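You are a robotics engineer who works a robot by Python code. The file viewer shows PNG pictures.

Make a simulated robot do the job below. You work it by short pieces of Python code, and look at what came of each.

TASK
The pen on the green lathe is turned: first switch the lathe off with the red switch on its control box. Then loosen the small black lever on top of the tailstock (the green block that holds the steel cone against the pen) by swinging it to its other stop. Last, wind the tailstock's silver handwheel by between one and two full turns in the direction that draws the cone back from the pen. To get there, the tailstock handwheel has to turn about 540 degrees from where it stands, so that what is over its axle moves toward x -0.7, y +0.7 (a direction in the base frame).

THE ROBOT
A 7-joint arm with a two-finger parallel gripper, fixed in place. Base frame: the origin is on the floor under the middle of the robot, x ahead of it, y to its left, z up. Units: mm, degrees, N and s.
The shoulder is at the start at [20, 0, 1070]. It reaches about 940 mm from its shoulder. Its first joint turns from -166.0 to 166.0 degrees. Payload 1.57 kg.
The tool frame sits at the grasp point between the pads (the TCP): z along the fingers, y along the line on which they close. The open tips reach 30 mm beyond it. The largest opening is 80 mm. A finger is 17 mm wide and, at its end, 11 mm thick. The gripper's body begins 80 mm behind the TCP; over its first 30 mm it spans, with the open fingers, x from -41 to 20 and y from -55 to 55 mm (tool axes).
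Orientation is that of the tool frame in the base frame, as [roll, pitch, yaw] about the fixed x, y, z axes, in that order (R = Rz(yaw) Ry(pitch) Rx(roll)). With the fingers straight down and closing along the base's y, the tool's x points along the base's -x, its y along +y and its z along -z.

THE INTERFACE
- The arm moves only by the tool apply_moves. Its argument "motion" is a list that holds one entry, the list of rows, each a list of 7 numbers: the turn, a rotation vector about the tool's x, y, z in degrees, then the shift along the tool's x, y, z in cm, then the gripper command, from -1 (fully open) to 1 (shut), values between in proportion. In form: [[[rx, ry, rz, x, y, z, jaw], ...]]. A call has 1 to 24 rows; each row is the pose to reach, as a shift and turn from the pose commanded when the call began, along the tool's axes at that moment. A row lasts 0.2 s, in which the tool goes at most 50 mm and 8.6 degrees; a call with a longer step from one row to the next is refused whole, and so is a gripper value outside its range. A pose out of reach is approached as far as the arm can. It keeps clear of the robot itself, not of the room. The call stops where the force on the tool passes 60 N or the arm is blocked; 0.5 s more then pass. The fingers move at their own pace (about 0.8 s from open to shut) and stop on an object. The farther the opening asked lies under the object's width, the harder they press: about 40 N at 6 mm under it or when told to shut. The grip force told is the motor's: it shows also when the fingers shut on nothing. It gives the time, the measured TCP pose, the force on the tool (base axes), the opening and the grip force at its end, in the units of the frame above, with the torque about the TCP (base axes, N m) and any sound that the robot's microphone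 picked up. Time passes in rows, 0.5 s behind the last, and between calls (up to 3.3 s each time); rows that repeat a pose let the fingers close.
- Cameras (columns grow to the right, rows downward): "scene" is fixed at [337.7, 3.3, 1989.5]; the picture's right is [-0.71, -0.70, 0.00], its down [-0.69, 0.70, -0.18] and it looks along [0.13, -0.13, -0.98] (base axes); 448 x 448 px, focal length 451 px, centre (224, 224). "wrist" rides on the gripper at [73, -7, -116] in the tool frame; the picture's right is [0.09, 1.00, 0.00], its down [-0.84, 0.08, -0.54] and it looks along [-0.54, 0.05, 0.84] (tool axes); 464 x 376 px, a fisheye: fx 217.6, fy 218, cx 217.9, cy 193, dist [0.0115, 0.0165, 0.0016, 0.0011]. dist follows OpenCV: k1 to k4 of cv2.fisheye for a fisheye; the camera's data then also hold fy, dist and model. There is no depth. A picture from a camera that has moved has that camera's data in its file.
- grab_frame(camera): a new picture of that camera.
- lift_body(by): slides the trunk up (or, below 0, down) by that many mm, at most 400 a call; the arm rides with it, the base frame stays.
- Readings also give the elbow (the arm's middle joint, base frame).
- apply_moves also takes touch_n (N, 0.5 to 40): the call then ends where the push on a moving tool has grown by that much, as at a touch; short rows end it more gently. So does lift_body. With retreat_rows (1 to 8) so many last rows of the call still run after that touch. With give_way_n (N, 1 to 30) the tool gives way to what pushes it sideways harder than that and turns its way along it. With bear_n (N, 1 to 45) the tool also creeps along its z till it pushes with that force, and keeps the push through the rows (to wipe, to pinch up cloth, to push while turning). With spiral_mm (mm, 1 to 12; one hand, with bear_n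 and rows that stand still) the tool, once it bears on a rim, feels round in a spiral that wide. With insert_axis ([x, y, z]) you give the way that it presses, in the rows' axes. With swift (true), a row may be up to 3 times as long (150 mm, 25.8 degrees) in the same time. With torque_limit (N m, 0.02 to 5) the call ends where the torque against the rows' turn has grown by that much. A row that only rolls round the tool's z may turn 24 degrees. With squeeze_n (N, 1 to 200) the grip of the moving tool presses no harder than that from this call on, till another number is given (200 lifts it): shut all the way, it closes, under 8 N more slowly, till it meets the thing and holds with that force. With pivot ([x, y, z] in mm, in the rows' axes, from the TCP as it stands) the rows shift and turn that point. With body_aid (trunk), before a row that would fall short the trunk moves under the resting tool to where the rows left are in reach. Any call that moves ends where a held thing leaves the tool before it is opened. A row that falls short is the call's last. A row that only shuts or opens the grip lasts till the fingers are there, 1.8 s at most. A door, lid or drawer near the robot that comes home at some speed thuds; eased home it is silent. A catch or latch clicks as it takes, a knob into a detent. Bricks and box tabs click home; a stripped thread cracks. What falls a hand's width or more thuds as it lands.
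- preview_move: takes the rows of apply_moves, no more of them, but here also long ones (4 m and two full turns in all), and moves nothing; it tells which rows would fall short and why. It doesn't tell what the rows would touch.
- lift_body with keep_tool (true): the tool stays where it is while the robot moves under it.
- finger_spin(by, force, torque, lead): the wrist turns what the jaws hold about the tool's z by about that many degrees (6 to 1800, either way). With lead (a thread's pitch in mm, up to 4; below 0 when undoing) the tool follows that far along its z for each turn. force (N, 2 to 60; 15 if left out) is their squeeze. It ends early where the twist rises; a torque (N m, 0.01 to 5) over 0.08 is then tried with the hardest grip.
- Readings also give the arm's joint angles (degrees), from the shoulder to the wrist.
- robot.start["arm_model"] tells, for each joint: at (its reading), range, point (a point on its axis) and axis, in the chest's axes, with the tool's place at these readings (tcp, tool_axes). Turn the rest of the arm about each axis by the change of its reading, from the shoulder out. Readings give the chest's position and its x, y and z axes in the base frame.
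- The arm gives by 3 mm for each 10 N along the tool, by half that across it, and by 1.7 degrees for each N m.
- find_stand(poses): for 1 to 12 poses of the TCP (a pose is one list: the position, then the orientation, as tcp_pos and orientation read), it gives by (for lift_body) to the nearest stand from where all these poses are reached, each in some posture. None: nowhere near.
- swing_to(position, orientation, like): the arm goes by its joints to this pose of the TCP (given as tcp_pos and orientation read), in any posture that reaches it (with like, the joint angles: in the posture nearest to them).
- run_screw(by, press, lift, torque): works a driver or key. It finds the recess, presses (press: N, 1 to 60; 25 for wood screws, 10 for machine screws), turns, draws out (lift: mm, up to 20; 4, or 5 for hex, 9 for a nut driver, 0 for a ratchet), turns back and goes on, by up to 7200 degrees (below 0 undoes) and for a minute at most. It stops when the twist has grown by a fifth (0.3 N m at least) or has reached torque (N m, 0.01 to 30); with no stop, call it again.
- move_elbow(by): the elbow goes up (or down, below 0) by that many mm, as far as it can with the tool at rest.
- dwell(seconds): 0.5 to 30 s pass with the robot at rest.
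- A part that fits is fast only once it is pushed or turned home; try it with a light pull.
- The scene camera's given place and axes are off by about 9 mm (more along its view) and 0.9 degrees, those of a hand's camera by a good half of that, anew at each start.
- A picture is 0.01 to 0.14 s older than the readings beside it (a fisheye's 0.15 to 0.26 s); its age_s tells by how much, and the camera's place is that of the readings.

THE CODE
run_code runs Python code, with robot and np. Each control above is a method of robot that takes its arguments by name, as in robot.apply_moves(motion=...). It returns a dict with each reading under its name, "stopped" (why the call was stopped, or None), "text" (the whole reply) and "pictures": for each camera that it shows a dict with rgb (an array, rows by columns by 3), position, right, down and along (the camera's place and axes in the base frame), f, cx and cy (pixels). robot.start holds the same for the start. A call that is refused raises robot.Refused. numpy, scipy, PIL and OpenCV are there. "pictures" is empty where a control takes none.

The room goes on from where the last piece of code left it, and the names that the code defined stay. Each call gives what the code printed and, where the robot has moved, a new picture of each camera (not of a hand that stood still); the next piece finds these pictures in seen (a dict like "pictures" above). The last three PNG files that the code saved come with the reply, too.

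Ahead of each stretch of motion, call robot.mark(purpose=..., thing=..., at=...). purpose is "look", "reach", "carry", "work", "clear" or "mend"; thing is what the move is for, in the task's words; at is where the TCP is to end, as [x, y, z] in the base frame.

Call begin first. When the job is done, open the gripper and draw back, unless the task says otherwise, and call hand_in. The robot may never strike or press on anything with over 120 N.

Request:
begin()

```text
The code runs in /workdir/runs/start0.
time: 0.0
tcp_pos: [250.9, -335.6, 1258.4]
orientation: [-180.0, 0.0, -180.0]
wrist_force: [-0.4, 0.3, -0.7]
moment: [0.02, 0.02, -0.01]
opening: 80.1
grasp_force: 0.0
joint angles: [42.9, 3.9, -13.6, 82.7, 0.9, 93.6, -56.4]
elbow: [55.8, -47.5, 1426.0]
trunk travel left (down, up): [-85.0, 30.0]
chest position: [-0.6, 0.4, 1070.8]
chest axes: [[1.0, 0.0, 0.0], [0.0, 1.0, 0.0], [0.0, 0.0, 1.0]]
at 0 s; pictures: scene, wrist
```

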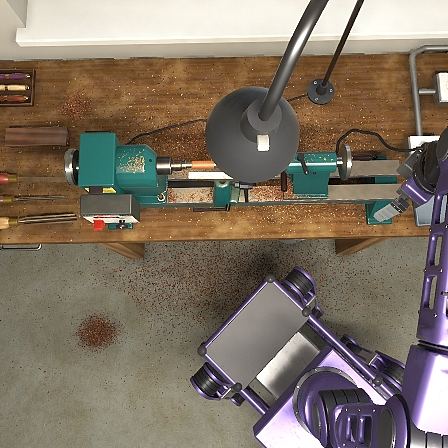

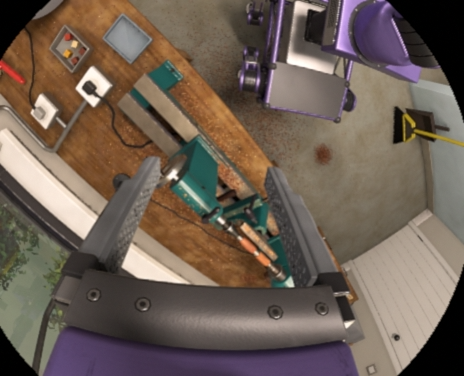

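```python
from PIL import Image
import cv2
s=robot.start
print(s.keys())
for k,v in s.items():
    if k!='pictures': print(k,v)
for c,p in s['pictures'].items():
    print(c,{k:v for k,v in p.items() if k!='rgb'})
def save(rgb,name,box=None,sc=3):
    im=Image.fromarray(np.asarray(rgb).astype(np.uint8))
    if box: im=im.crop(box)
    im=im.resize((im.width*sc,im.height*sc),Image.BICUBIC); im.save(name)
S0=s['pictures']['scene'];W0=s['pictures']['wrist']
save(S0['rgb'],'a.png',(40,110,240,250),6)
save(S0['rgb'],'b.png',(240,110,440,250),6)
save(W0['rgb'],'c.png',(100,60,320,300),5)
```

```text
dict_keys(['stopped', 'text', 'time', 'tcp_pos', 'orientation', 'wrist_force', 'moment', 'opening', 'grasp_force', 'joint angles', 'elbow', 'trunk travel left (down, up)', 'chest position', 'chest axes', 'pictures', 'arm_model'])
stopped None
text time: 0.0
tcp_pos: [250.9, -335.6, 1258.4]
orientation: [-180.0, 0.0, -180.0]
wrist_force: [-0.4, 0.3, -0.7]
moment: [0.02, 0.02, -0.01]
opening: 80.1
grasp_force: 0.0
joint angles: [42.9, 3.9, -13.6, 82.7, 0.9, 93.6, -56.4]
elbow: [55.8, -47.5, 1426.0]
trunk travel left (down, up): [-85.0, 30.0]
chest position: [-0.6, 0.4, 1070.8]
chest axes: [[1.0, 0.0, 0.0], [0.0, 1.0, 0.0], [0.0, 0.0, 1.0]]
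time 0.0
tcp_pos [250.9, -335.6, 1258.4]
orientation [-180.0, 0.0, -180.0]
wrist_force [-0.4, 0.3, -0.7]
moment [0.02, 0.02, -0.01]
opening 80.1
grasp_force 0.0
joint angles [42.9, 3.9, -13.6, 82.7, 0.9, 93.6, -56.4]
elbow [55.8, -47.5, 1426.0]
trunk travel left (down, up) [-85.0, 30.0]
chest position [-0.6, 0.4, 1070.8]
chest axes [[1.0, 0.0, 0.0], [0.0, 1.0, 0.0], [0.0, 0.0, 1.0]]
arm_model {'at': [42.91, 3.87, -13.59, 82.66, 0.91, 93.57, -56.42], 'range': [[-164.0, 164.0], [-84.0, 118.0], [-147.0, 147.0], [2.0, 147.0], [-164.0, 164.0], [-115.0, 115.0], [-172.0, 172.0]], 'point': [[20.0, 0.0, -150.0], [20.0, 0.0, 0.0], [25.3, -5.0, 107.8], [57.6, -46.5, 356.8], [118.7, -137.5, 399.7], [250.1, -335.3, 414.6], [250.1, -335.3, 344.6]], 'axis': [[0.0, 0.0, -1.0], [0.6809, 0.7324, 0.0], [0.0494, -0.046, 0.9977], [0.8335, 0.5523, -0.0159], [0.5521, -0.8315, 0.0623], [0.8331, 0.5532, 0.0], [0.0001, 0.0, -1.0]], 'slides': [False, False, False, False, False, False, False], 'tcp': [250.1, -335.3, 189.6], 'tool_axes': [[-1.0, -0.0001, -0.0001], [-0.0001, 1.0, 0.0], [0.0001, 0.0, -1.0]]}
scene {'position': array([ 337.7,    3.3, 1989.5]), 'right': array([-0.7115, -0.7027,  0.    ]), 'down': array([-0.6907,  0.6993, -0.1844]), 'along': array([ 0.1296, -0.1312, -0.9829]), 'f': 450.7, 'cx': 224.0, 'cy': 224.0, 'age_s': 0.051}
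wrist {'position': array([ 178.1, -341.7, 1375.9]), 'right': array([-0.0931,  0.9956,  0.0012]), 'down': array([0.8364, 0.0776, 0.5426]), 'along': array([ 0.5402,  0.0515, -0.84  ]), 'f': 217.6, 'cx': 217.9, 'cy': 193.0, 'fy': 218.0, 'dist': array([0.0115, 0.0165, 0.0016, 0.0011]), 'model': 'fisheye', 'age_s': 0.198}
at 0 s; pictures: a.png, b.png, c.png
```

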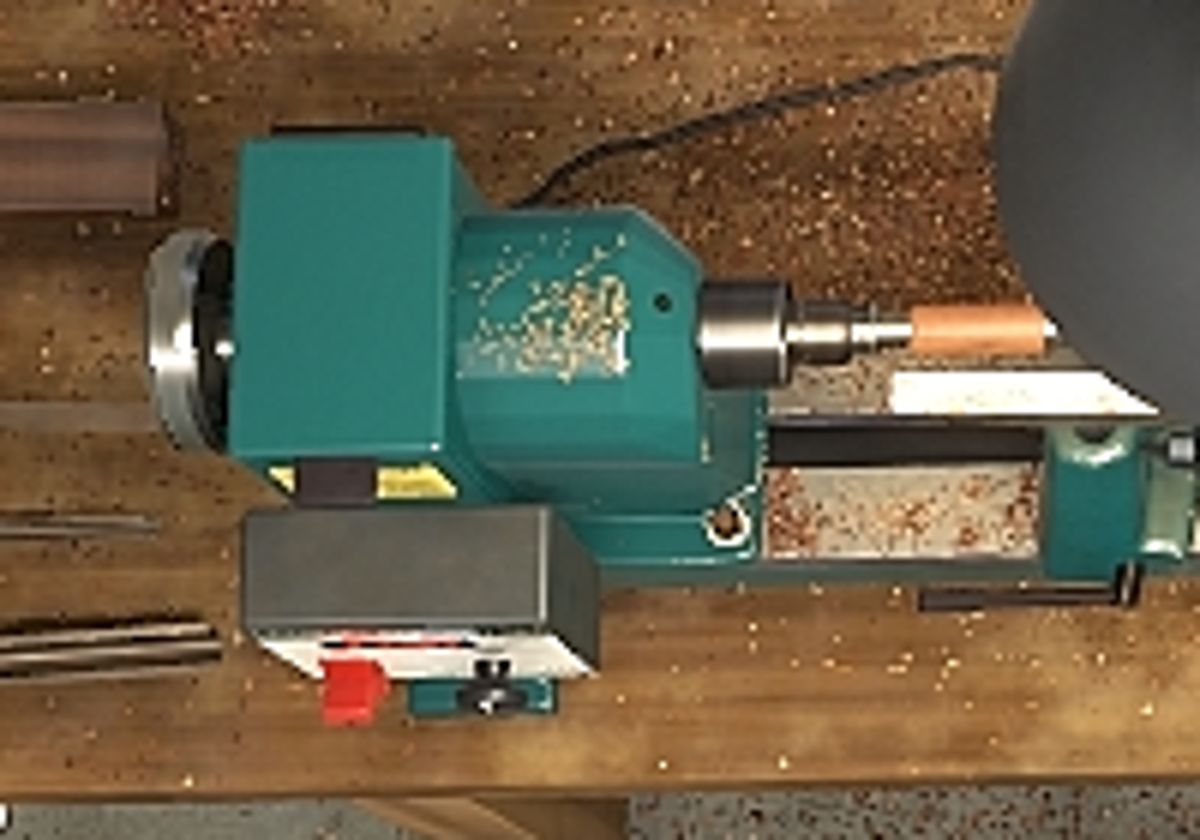

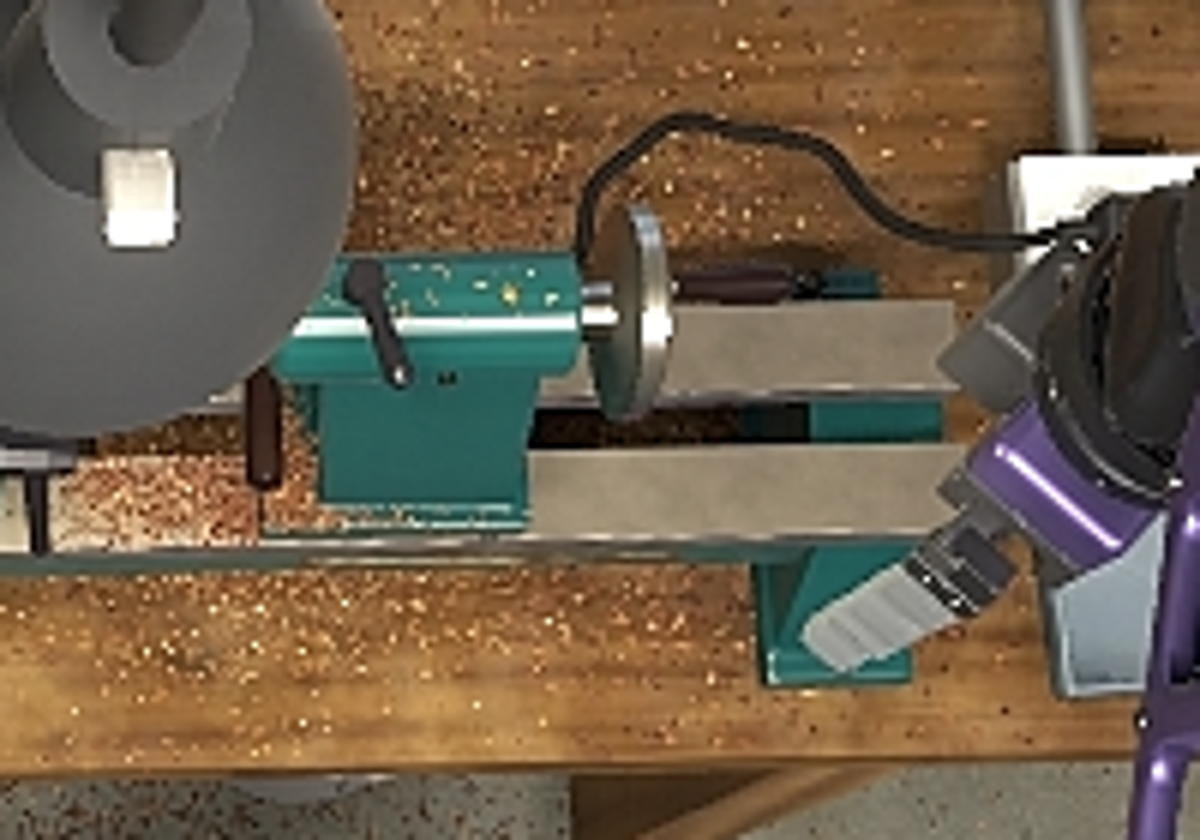

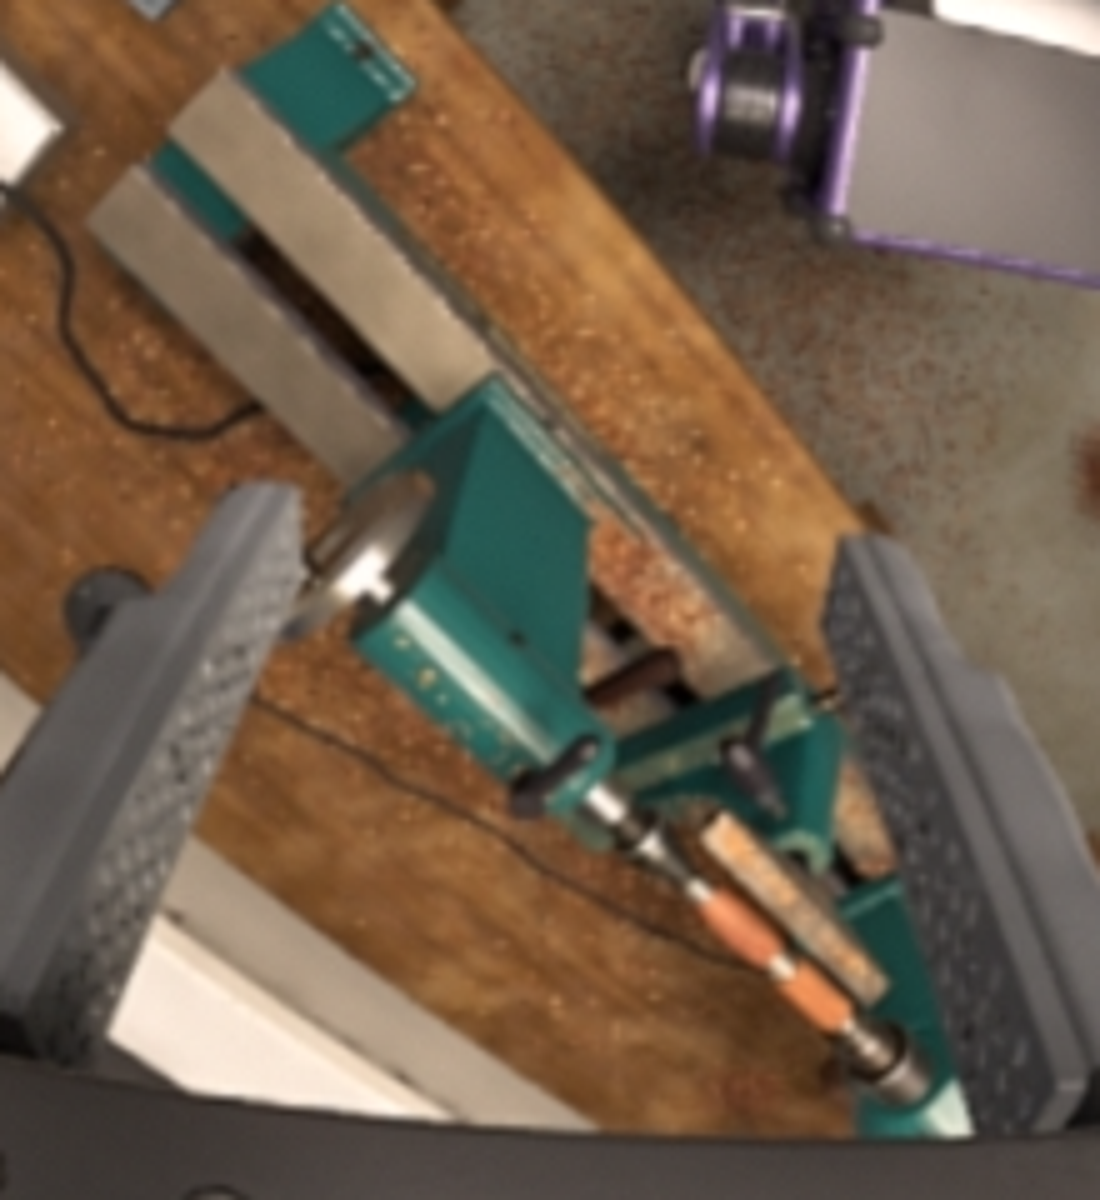

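```python
from scipy.spatial.transform import Rotation as Rot
def ray(p,px):
    u,v=px
    if p.get('model')=='fisheye':
        x=(u-p['cx'])/p['f'];y=(v-p['cy'])/p['fy']
        td=np.hypot(x,y);k=p['dist'];t=td
        for _ in range(30):
            t=t-(t*(1+k[0]*t**2+k[1]*t**4+k[2]*t**6+k[3]*t**8)-td)/(1+3*k[0]*t**2+5*k[1]*t**4+7*k[2]*t**6+9*k[3]*t**8)
        d=np.array([x/td*np.sin(t),y/td*np.sin(t),np.cos(t)])
    else:
        d=np.array([(u-p['cx'])/p['f'],(v-p['cy'])/p['f'],1])
    w=d[0]*p['right']+d[1]*p['down']+d[2]*p['along']
    return np.array(p['position'],float),w/np.linalg.norm(w)
def proj(p,P):
    d=np.array(P,float)-p['position'];x,y,z=d@p['right'],d@p['down'],d@p['along']
    if p.get('model')=='fisheye':
        r=np.hypot(x,y);t=np.arctan2(r,z);k=p['dist'];td=t*(1+k[0]*t**2+k[1]*t**4+k[2]*t**6+k[3]*t**8)
        return np.array([p['cx']+p['f']*td*x/r,p['cy']+p['fy']*td*y/r])
    return np.array([p['cx']+p['f']*x/z,p['cy']+p['f']*y/z])
def tri(*obs):
    A=np.zeros((3,3));b=np.zeros(3);rs=[ray(*o) for o in obs]
    for o,d in rs:
        M=np.eye(3)-np.outer(d,d);A+=M;b+=M@o
    P=np.linalg.solve(A,b)
    return P,[round(float(np.linalg.norm(np.cross(P-o,d))),1) for o,d in rs]
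def atz(p,px,z):
    o,d=ray(p,px);return o+d*(z-o[2])/d[2]
np.set_printoptions(precision=1,suppress=True)
A=lambda x,y:(40+x/6,110+y/6)
B=lambda x,y:(240+x/6,110+y/6)
C=lambda x,y:(100+x/5,60+y/5)
pts={'levertip':(B(400,376),C(588,748)),'leverhub':(B(364,277),C(527,797)),'dot':(B(447,378),C(517,637)),
'bedend_front':(B(950,445),C(170,130)),'bedend_back':(B(953,302),C(88,215)),'bedend_back2':(B(955,388),C(138,167)),
'foot':(B(765,684),C(415,88)),'foot2':(B(910,682),C(340,3)),'pen_l':(A(913,328),C(838,1018)),'pen_m':(A(1043,328),C(790,975)),'tsbase':(B(527,528),C(497,372)),'chip':(B(511,294),C(428,678)),
'rest':(A(892,373),C(868,1005))}
for k,(a,b) in pts.items(): print(k,*tri((S0,a),(W0,b)))
save(S0['rgb'],'a.png',None,3)
save(W0['rgb'],'b.png',None,3)
```

```text
levertip [ 411.6 -321.  1068.4] [1.1, 1.1]
leverhub [ 446.5 -342.1 1057. ] [2.2, 2.2]
dot [ 402.2 -350.8 1014. ] [2.4, 2.4]
bedend_front [ 234.  -553.3  823.9] [4.0, 4.0]
bedend_back [ 277.4 -601.4  827.6] [5.0, 5.0]
bedend_back2 [ 251.  -565.7  840.5] [4.7, 4.7]
foot [ 215.1 -432.6  776. ] [3.7, 3.7]
foot2 [ 171.  -470.4  798.8] [4.4, 4.4]
pen_l [ 610.2 -171.3 1024. ] [0.4, 0.4]
pen_m [ 575.5 -205.1 1025.1] [0.3, 0.3]
tsbase [ 340.9 -373.7  879.2] [4.7, 4.7]
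chip [ 406.  -381.9 1040.7] [1.6, 1.6]
rest [ 605.  -154.7 1018.8] [0.1, 0.1]
at 0 s; pictures: a.png, b.png
```

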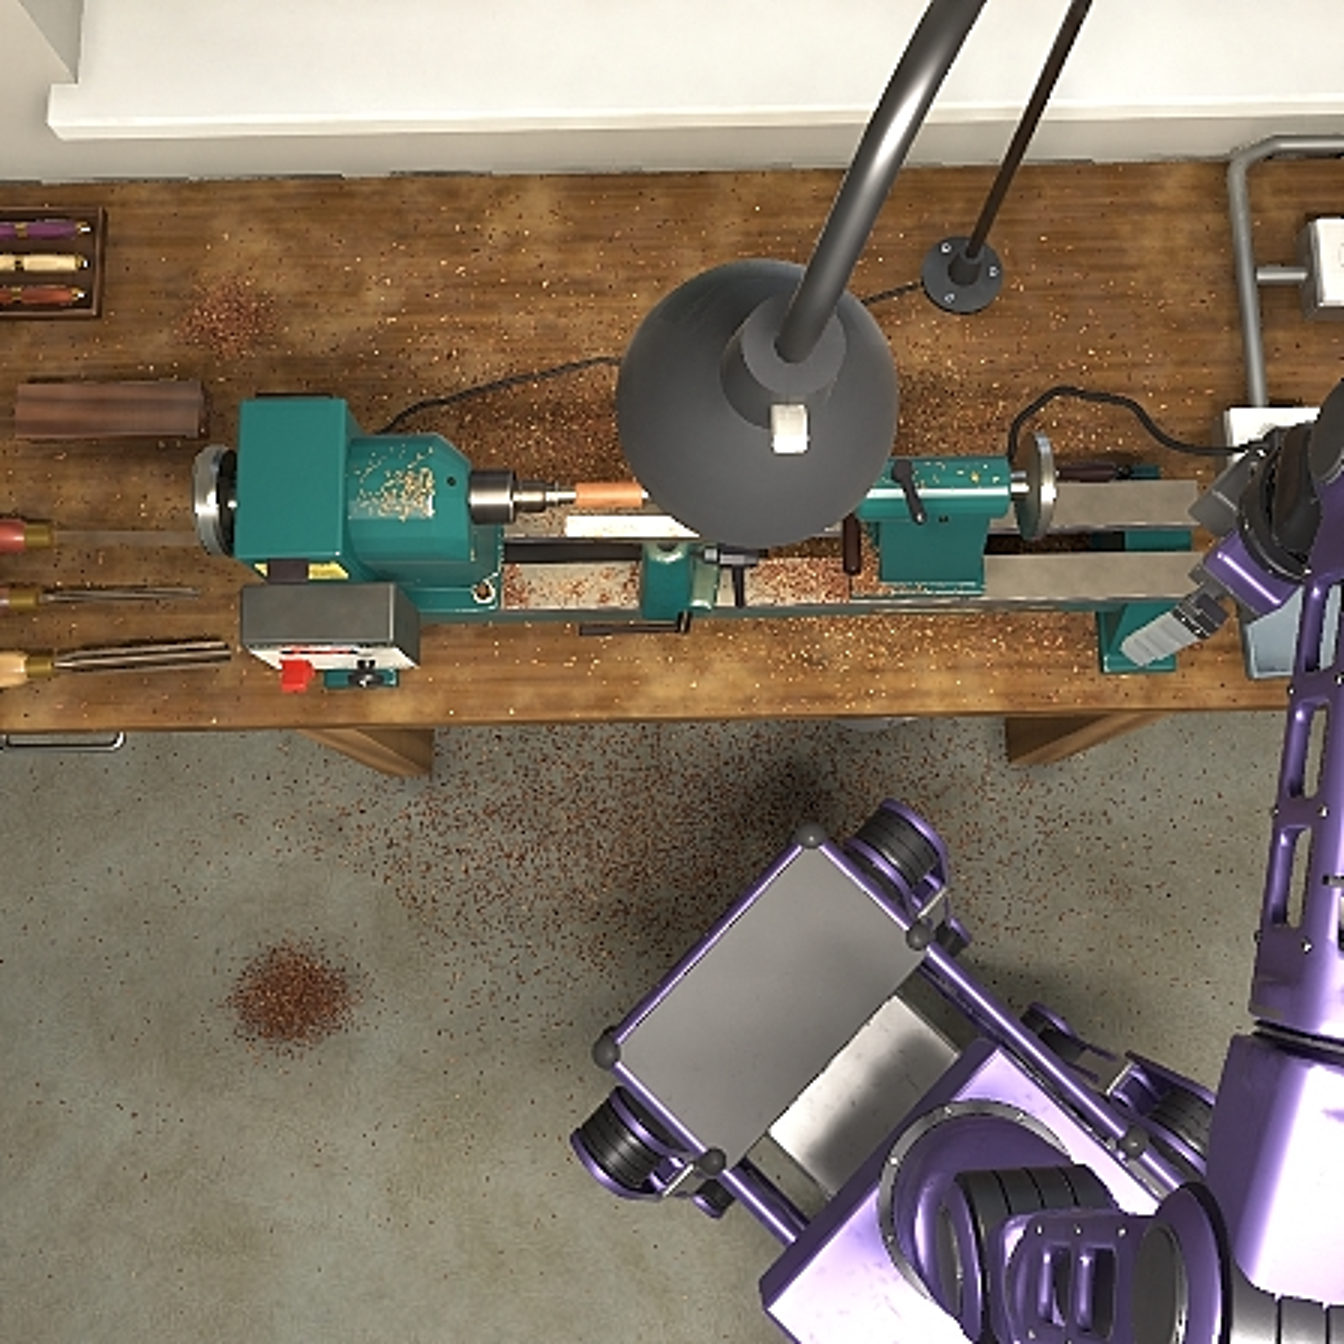

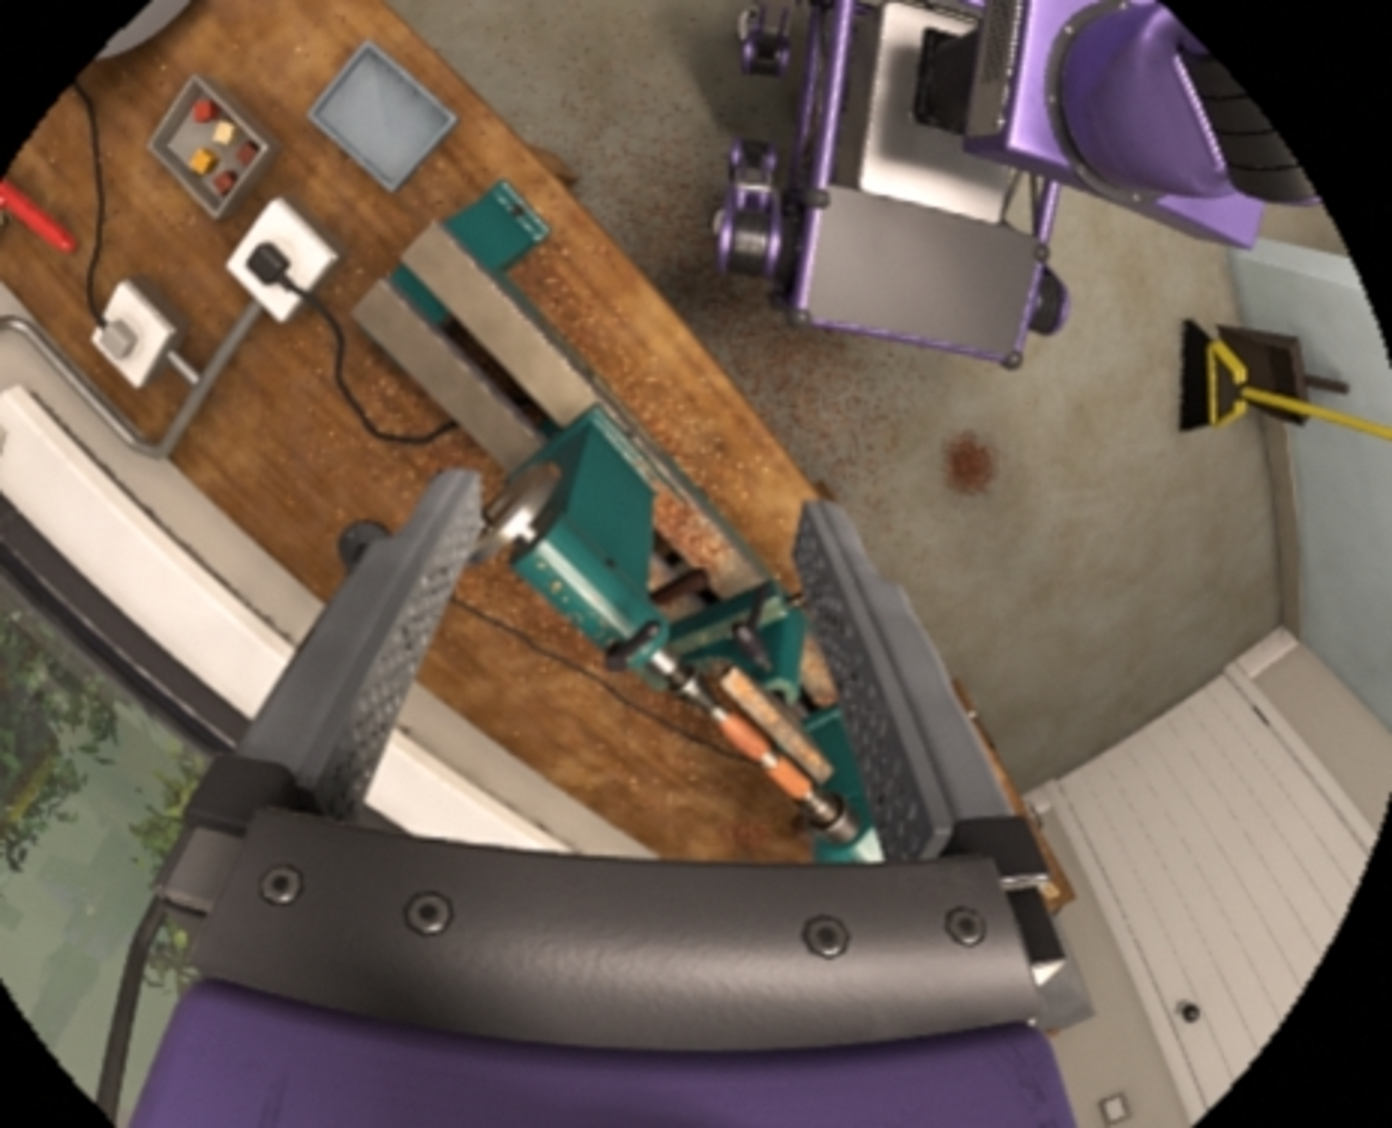

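```python
from scipy.spatial.transform import Slerp
from scipy.interpolate import CubicSpline
a=atz(S0,(0,727/3),780);b=atz(S0,(1240/3,710/3),780);print(a,b,(b-a)/np.linalg.norm(b-a)*100)
U=np.array([-0.7071,-0.7071,0]);V=np.array([-0.7071,0.7071,0]);Z=np.array([0,0,1.])
U/=np.linalg.norm(U);V/=np.linalg.norm(V)
L=lambda P:np.array([np.dot(P,U),np.dot(P,V),P[2]])
Wd=lambda u,v,z:u*U+v*V+z*Z
for z in (1000,1050,1100): print('switch',z,atz(S0,A(350,700),z),L(atz(S0,A(350,700),z)))
for z in (1200,1300,1400,1500): 
    c=atz(S0,(252.5,135),z);print('lamp',z,c,L(c),np.linalg.norm(atz(S0,(299.5,135),z)-c))
for k,(a,b) in pts.items(): print(k,L(tri((S0,a),(W0,b))[0]))
last=s
cmd={'p':np.array(s['tcp_pos'],float),'R':Rot.from_euler('xyz',s['orientation'],degrees=True),'j':-1.0}
def frame(zdir,xhint):
    z=np.array(zdir,float);z/=np.linalg.norm(z);x=np.array(xhint,float);x=x-z*(x@z);x/=np.linalg.norm(x)
    return Rot.from_matrix(np.column_stack([x,np.cross(z,x),z]))
def torows(poses):
    rows=[]
    for p,R,j in poses:
        rv=(cmd['R'].inv()*R).as_rotvec(degrees=True);sh=cmd['R'].inv().apply(np.array(p)-cmd['p'])/10
        rows.append([*map(float,rv),*map(float,sh),float(np.clip(j,-1,1))])
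    return rows
def ease(t): return t*t*(3-2*t)
def bez(ctrl,t):
    c=[np.array(x,float) for x in ctrl]
    while len(c)>1: c=[(1-t)*a+t*b for a,b in zip(c,c[1:])]
    return c[0]
def path(p,R=None,j=None,via=(),n=None,vmax=45,wmax=8.0):
    R=cmd['R'] if R is None else R; j=cmd['j'] if j is None else j
    sl=Slerp([0,1],Rot.concatenate([cmd['R'],R]));ctrl=[cmd['p'],*via,p]
    for m in ([n] if n else range(2,80)):
        ts=[0.35*(i/m)+0.65*ease(i/m) for i in range(m+1)]
        ps=[(bez(ctrl,t),sl(min(t,1)),cmd['j']+(j-cmd['j'])*min(1,t*1.3)) for t in ts]
        if max(np.linalg.norm(a[0]-b[0]) for a,b in zip(ps,ps[1:]))<=vmax and max(np.degrees((a[1].inv()*b[1]).magnitude()) for a,b in zip(ps,ps[1:]))<=wmax: break
    return ps[1:]
def run(poses,quiet=False,**kw):
    global last
    for i in range(0,len(poses),24):
        ch=poses[i:i+24]
        last=robot.apply_moves(motion=[torows(ch)],**kw)
        if not quiet: print(last['text'])
        if last['stopped']:
            cmd.update(p=np.array(last['tcp_pos'],float),R=Rot.from_euler('xyz',last['orientation'],degrees=True),j=ch[-1][2]);print('STOPPED',last['stopped']);break
        cmd.update(p=np.array(ch[-1][0],float),R=ch[-1][1],j=ch[-1][2])
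    print('L tcp',L(np.array(last['tcp_pos'])),'cmd',L(cmd['p']),'F',L(np.array(last['wrist_force'])))
    return last
def prev(poses): print(robot.preview_move(motion=[torows(poses)])['text'])
sw=atz(S0,A(350,700),1050)
pit=np.radians(30)
zd=-V*np.cos(pit)-Z*np.sin(pit)
R1=frame(zd,-Z)
p1=sw-zd*130
ps=path(p1,R1,1.0,via=[(300,-100,1258),(430,150,1200)])
print(len(ps),p1);prev(ps)
```

```text
[893.5 304.3 780. ] [ 106.7 -494.6  780. ] [-70.2 -71.2   0. ]
switch 1000 [ 663.4   72.6 1000. ] [-520.4 -417.8 1000. ]
switch 1050 [ 647.    69.1 1050. ] [-506.3 -408.6 1050. ]
switch 1100 [ 630.5   65.6 1100. ] [-492.2 -399.5 1100. ]
lamp 1200 [ 522.  -258.4 1200. ] [-186.4 -551.9 1200. ] 86.98658666115419
lamp 1300 [ 498.7 -225.2 1300. ] [-193.4 -511.9 1300. ] 75.96865294853168
lamp 1400 [ 475.3 -192.1 1400. ] [-200.3 -472.  1400. ] 64.95071923590928
lamp 1500 [ 452. -159. 1500.] [-207.2 -432.  1500. ] 53.93278552328682
levertip [ -64.  -518.  1068.4]
leverhub [ -73.8 -557.6 1057. ]
dot [ -36.3 -532.5 1014. ]
bedend_front [ 225.8 -556.7  823.9]
bedend_back [ 229.2 -621.4  827.6]
bedend_back2 [ 222.5 -577.4  840.5]
foot [ 153.8 -458.   776. ]
foot2 [ 211.7 -453.6  798.8]
pen_l [-310.4 -552.6 1024. ]
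pen_m [-261.9 -552.  1025.1]
tsbase [  23.1 -505.3  879.2]
chip [ -17.1 -557.1 1040.7]
rest [-318.4 -537.2 1018.8]
21 [ 567.3  148.7 1115. ]
every row is in reach
at 4 s; pictures: scene, wrist
```

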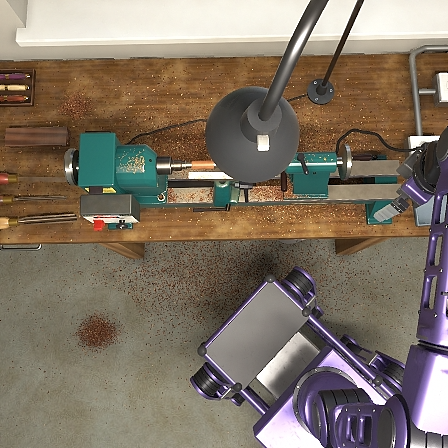

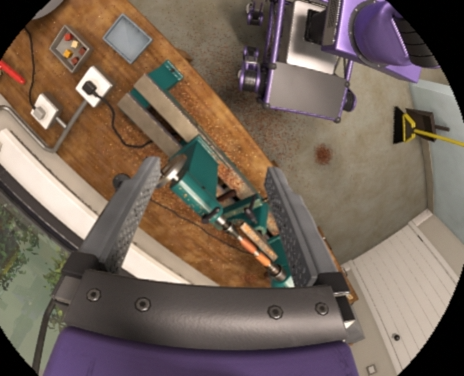

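```python
print(np.array([L(p[0]) for p in ps])[::2])
robot.mark(purpose="reach",thing="red switch on the control box",at=[float(x) for x in p1])
r=run(ps)
W1=robot.grab_frame(camera='wrist')['pictures']['wrist']
save(W1['rgb'],'a.png',None,3)
```

```text
[[  47.2 -406.5 1258.3]
 [   6.6 -381.8 1257. ]
 [ -51.6 -350.1 1253. ]
 [-123.2 -316.5 1244.7]
 [-202.5 -286.5 1231.5]
 [-282.2 -264.7 1213.5]
 [-355.3 -254.3 1192. ]
 [-416.  -255.8 1168.8]
 [-461.2 -267.  1146.3]
 [-490.6 -282.7 1127.5]
 [-506.3 -296.1 1115. ]]
time: 11.0
tcp_pos: [566.5, 149.4, 1117.7]
orientation: [-179.7, 59.8, 135.2]
wrist_force: [0.2, -0.6, 0.1]
moment: [0.0, 0.03, 0.02]
opening: 0.0
grasp_force: 30.8
joint angles: [94.9, -73.4, 80.9, 96.9, 35.0, 47.3, 44.0]
elbow: [86.0, 339.0, 1179.2]
joints allow a turn about the tool's z of: [130.0, -280.0]
trunk travel left (down, up): [-85.0, 30.0]
chest position: [-0.7, 0.3, 1070.9]
chest axes: [[1.0, 0.0, 0.0001], [0.0, 1.0, 0.0001], [-0.0001, -0.0001, 1.0]]
L tcp [-506.2 -294.9 1117.7] cmd [-506.3 -296.1 1115. ] F [ 0.3 -0.6  0.1]
at 12 s; pictures: scene, wrist, a.png
```

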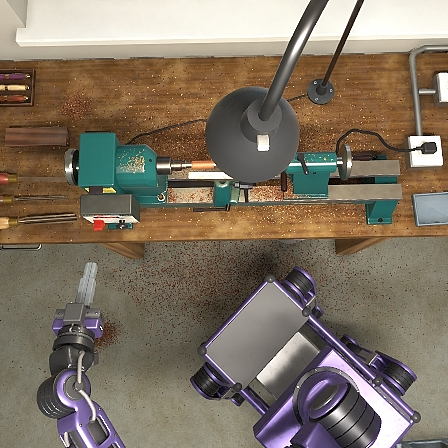

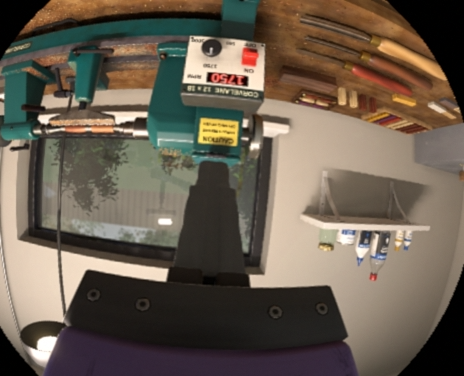

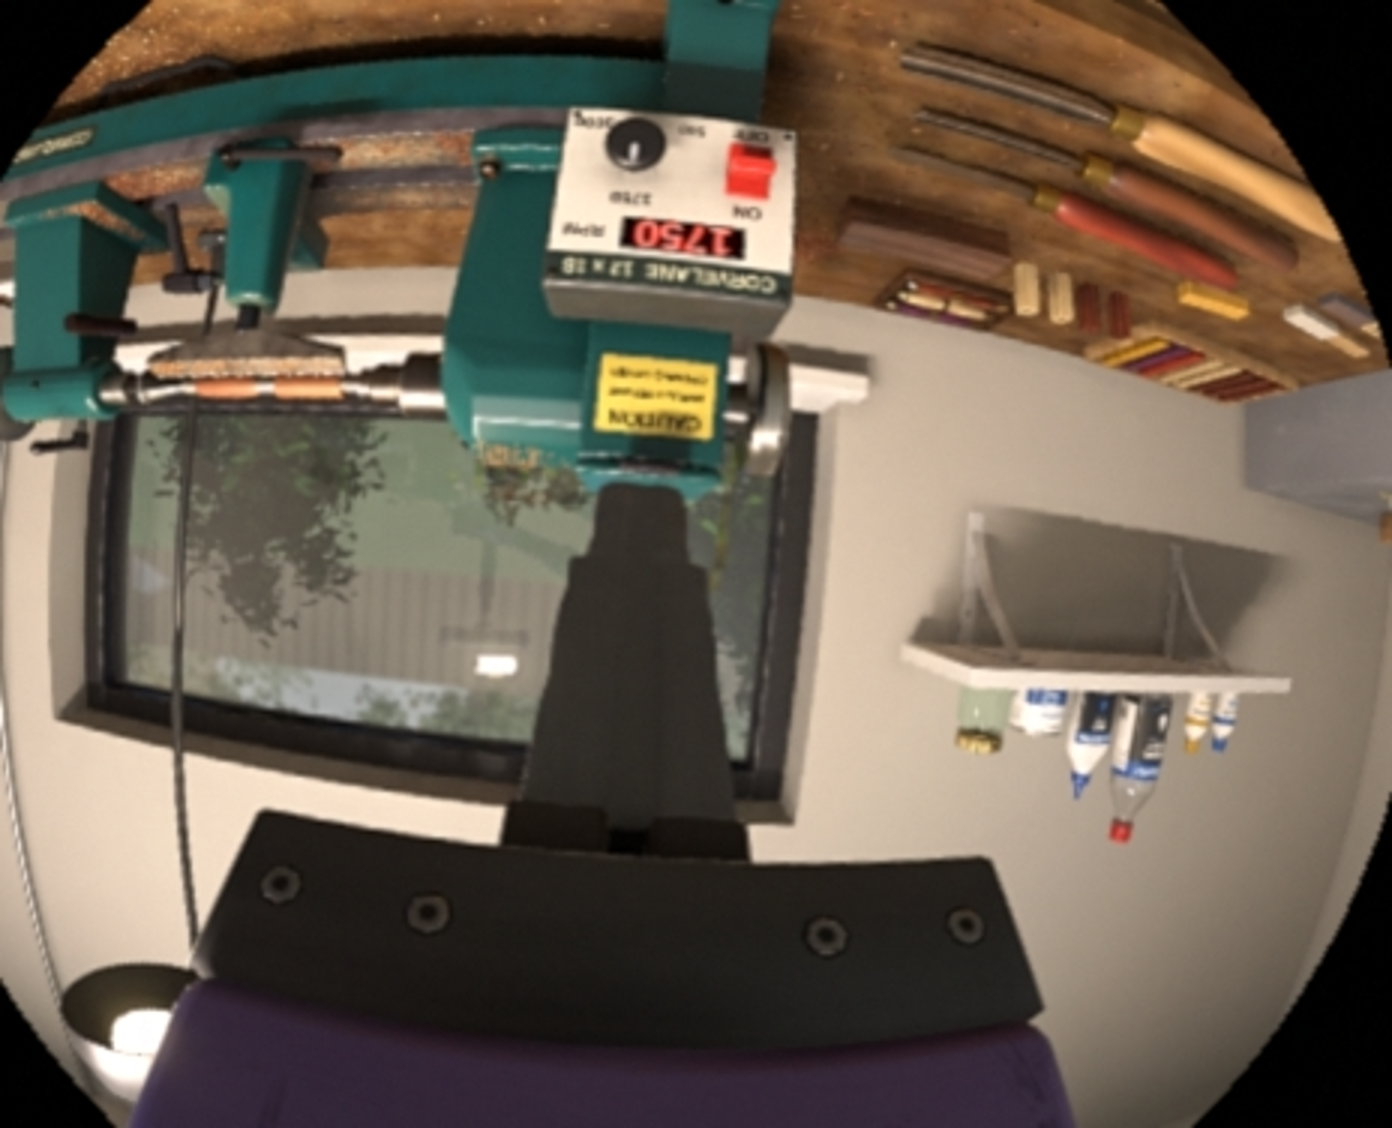

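```python
def avg(cam,n=4):
    ps=[robot.grab_frame(camera=cam)['pictures'][cam] for _ in range(n)]
    p=dict(ps[-1]);p['rgb']=np.mean([np.asarray(x['rgb'],float) for x in ps],axis=0);return p
S1=avg('scene');W1=avg('wrist')
save(W1['rgb'],'a.png',(175,25,275,120),11)
save(S1['rgb'],'b.png',(75,185,145,240),16)
save(S1['rgb'],'c.png',(280,135,400,205),11)
print({k:v for k,v in W1.items() if k!='rgb'})
```

```text
{'position': array([ 465.2,  240.4, 1113.4]), 'right': array([ 0.7,  0.7, -0.1]), 'down': array([0. , 0.1, 1. ]), 'along': array([ 0.7, -0.7,  0. ]), 'f': 217.6, 'cx': 217.9, 'cy': 193.0, 'fy': 218.0, 'dist': array([0., 0., 0., 0.]), 'model': 'fisheye', 'age_s': 0.18}
at 18 s; pictures: a.png, b.png, c.png
```

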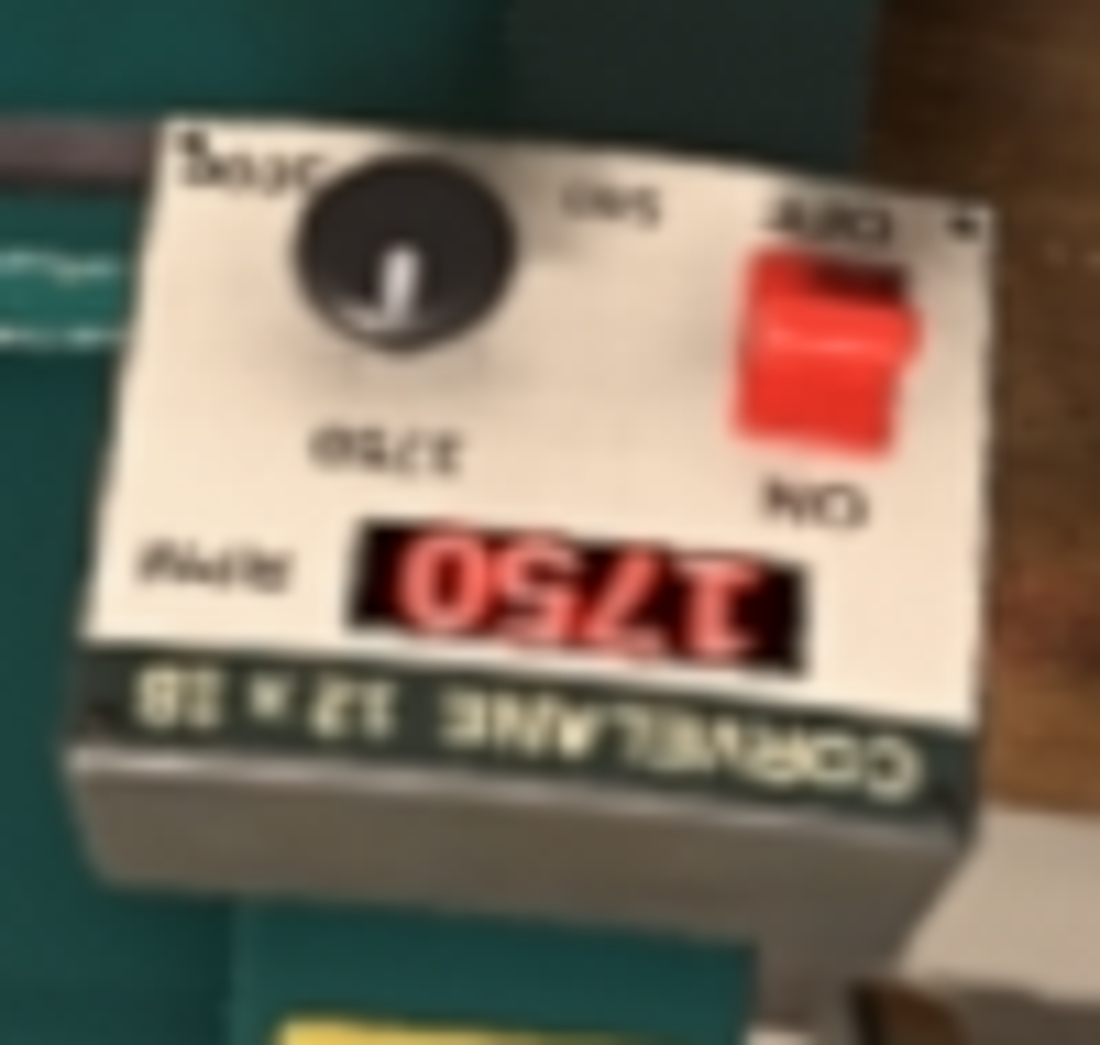

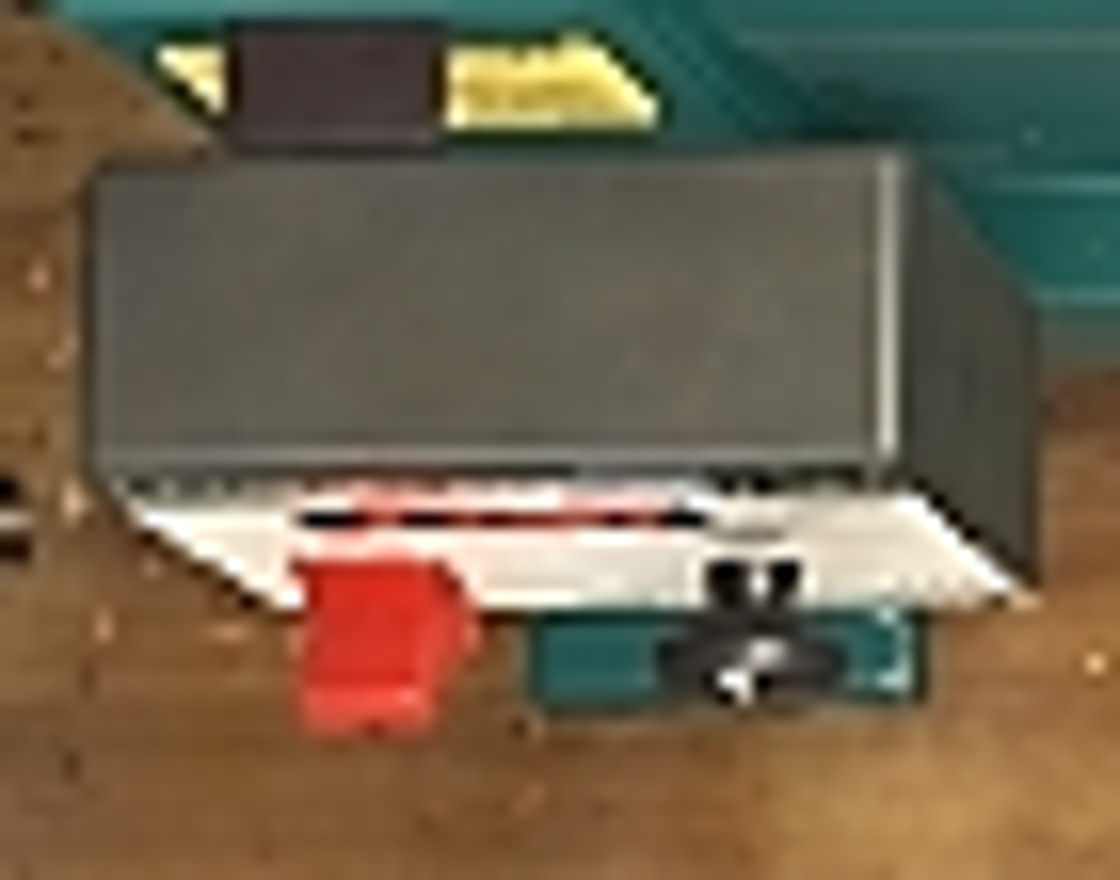

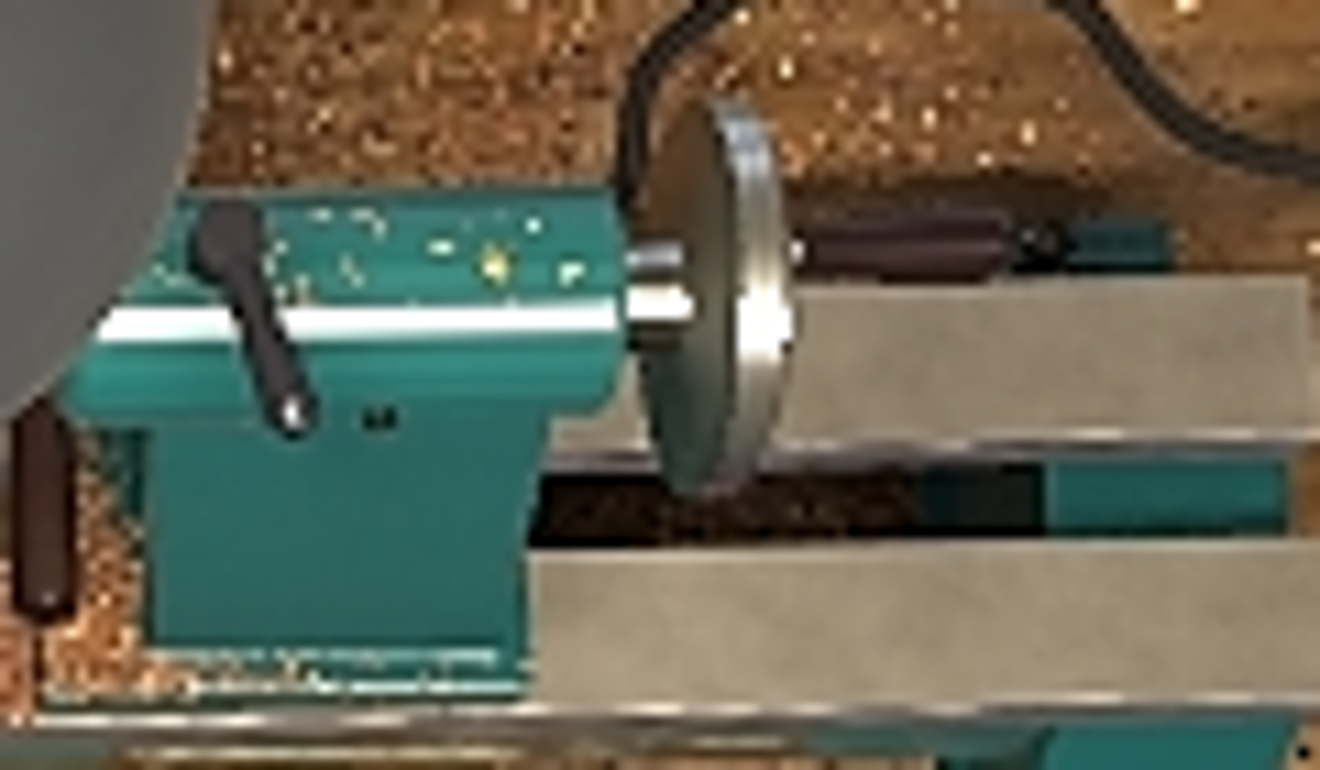

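```python
a=lambda x,y:(175+x/11,25+y/11)
b=lambda x,y:(75+x/16,185+y/16)
c=lambda x,y:(280+x/11,135+y/11)
P={'box top front R':(a(65,760),b(895,460)),'box top front L':(a(968,845),b(88,465)),'box top back R':(a(105,880),b(900,150)),'box top back L':(a(895,985),b(88,165)),
'panel bot R':(a(165,118),b(1035,600)),'panel bot L':(a(992,205),b(275,608)),
'paddle tip':(a(838,335),b(368,712)),'paddle tipL':(a(920,335),b(298,712)),'paddle tipR':(a(758,325),b(438,712)),'paddle root top':(a(812,447),b(370,560)),'knob':(a(405,250),b(755,670)),
'pen_l':((342/3,386/3),A(913,328)),'pen_m':((273/3,388/3),A(1043,328)),'levertip':((36/3,447/3),c(293,412)),'leverhub':((78/3,443/3),c(226,235)),'dot':((35/3,382/3),c(380,417)),'bolt':((490/3,168/3),A(726,524))}
for k,(x,y) in P.items():
    p,e=tri((W1,x),(S1,y));print(k,L(p),e)
for k in ['pen_l','pen_m','levertip','leverhub','dot']:
    p,e=tri((W1,P[k][0]),(W0,pts[k][1]));print('ww',k,L(p),e)
p,e=tri((W1,(140/3,1005/3)),(S1,(252.5,135)));print('lamp',L(p),e)
save(W1['rgb'],'a.png',(0,300,100,376),8)
save(W1['rgb'],'b.png',(0,50,110,170),8)
```

```text
box top front R [-450.6 -448.4  993.5] [0.6, 0.6]
box top front L [-565.6 -448.2  992.9] [1.6, 1.6]
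box top back R [-451.3 -493.4  993.6] [0.6, 0.6]
box top back L [-565.7 -490.3  999.2] [1.4, 1.4]
panel bot R [-450.4 -448.3  889.9] [1.2, 1.2]
panel bot L [-567.5 -447.2  890.8] [0.5, 0.5]
paddle tip [-541.2 -423.1  934.2] [1.6, 1.6]
paddle tipL [-551.9 -423.5  932. ] [1.4, 1.4]
paddle tipR [-530.9 -423.1  934.3] [1.8, 1.8]
paddle root top [-541.5 -445.5  937.9] [2.2, 2.2]
knob [-486.4 -431.5  922.6] [1.5, 1.5]
pen_l [-309.5 -552.4 1024.3] [0.9, 0.9]
pen_m [-259.8 -550.3 1026.6] [2.4, 2.4]
levertip [ -63.4 -517.7 1070.9] [1.4, 1.4]
leverhub [ -72.9 -555.  1063.9] [2.7, 2.7]
dot [ -35.3 -531.9 1019. ] [2.2, 2.2]
bolt [-397.9 -511.9  890.3] [0.4, 0.4]
ww pen_l [-309.2 -551.6 1024.5] [0.3, 0.3]
ww pen_m [-258.3 -549.7 1027. ] [1.2, 1.2]
ww levertip [ -63.  -516.  1070.6] [0.3, 0.3]
ww leverhub [ -71.  -552.4 1063. ] [0.7, 0.7]
ww dot [ -35.1 -528.5 1018.6] [0.7, 0.7]
lamp [-199.4 -453.6 1438.2] [4.6, 4.6]
at 18 s; pictures: a.png, b.png
```

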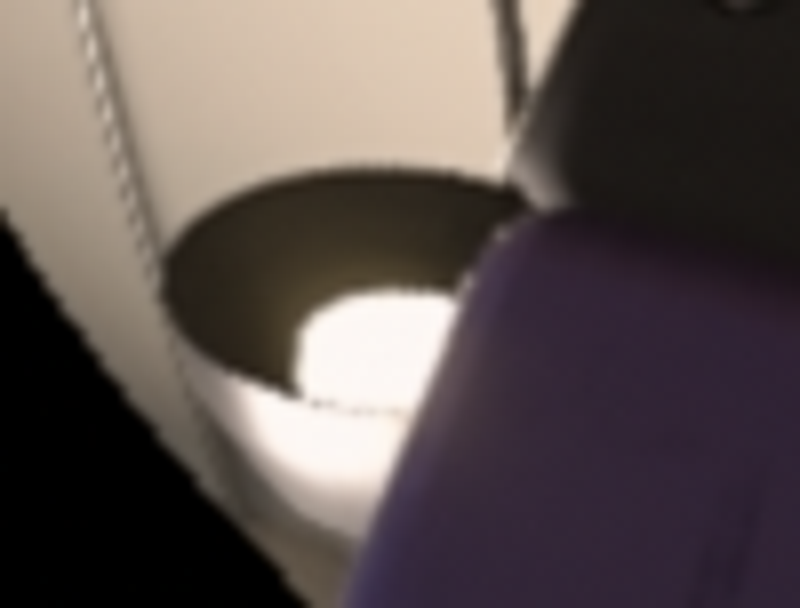

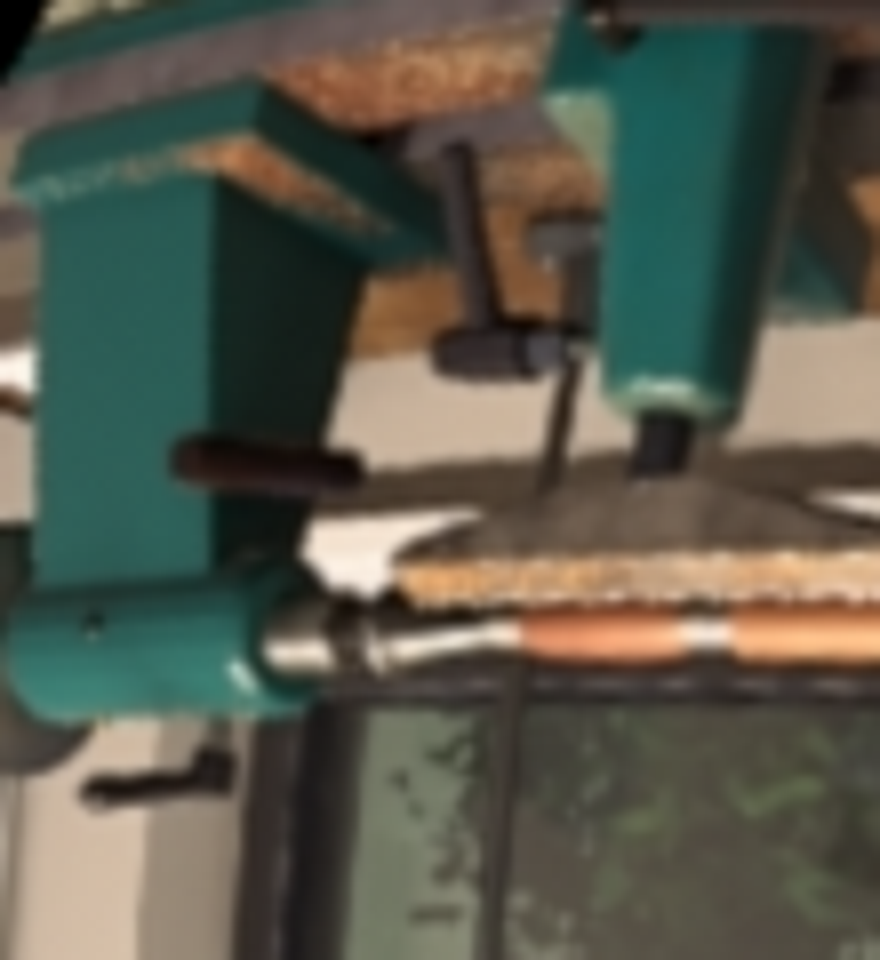

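```python
off=R1.apply([8.5,0,30])
p2=Wd(-541.5,-420,962)-off
ps=path(p2,vmax=40)
prev(ps)
robot.mark(purpose="reach",thing="red switch on the control box",at=[float(x) for x in p2])
r=run(ps)
W2=avg('wrist',3);S2=avg('scene',2)
save(W2['rgb'],'a.png',(140,80,300,240),7)
save(S2['rgb'],'b.png',(65,185,145,265),12)
print(proj(W2,Wd(-541.5,-423,934)))
```

```text
every row is in reach
time: 23.2
tcp_pos: [664.5, 101.4, 985.8]
orientation: [-179.8, 60.0, 135.2]
wrist_force: [0.2, -0.3, 0.7]
moment: [-0.03, 0.02, 0.0]
opening: 0.0
grasp_force: 31.5
joint angles: [112.5, -75.5, 101.7, 87.9, 25.5, 32.1, 59.0]
elbow: [185.3, 309.3, 1155.6]
joints allow a turn about the tool's z of: [120.0, -280.0]
trunk travel left (down, up): [-85.0, 30.0]
chest position: [0.1, 0.6, 1071.1]
chest axes: [[1.0, 0.0, 0.0001], [0.0, 1.0, 0.0], [-0.0001, 0.0, 1.0]]
L tcp [-541.6 -398.2  985.8] cmd [-541.5 -398.3  984.4] F [ 0.1 -0.4  0.7]
[221. 122.]
at 25 s; pictures: scene, wrist, a.png, b.png
```

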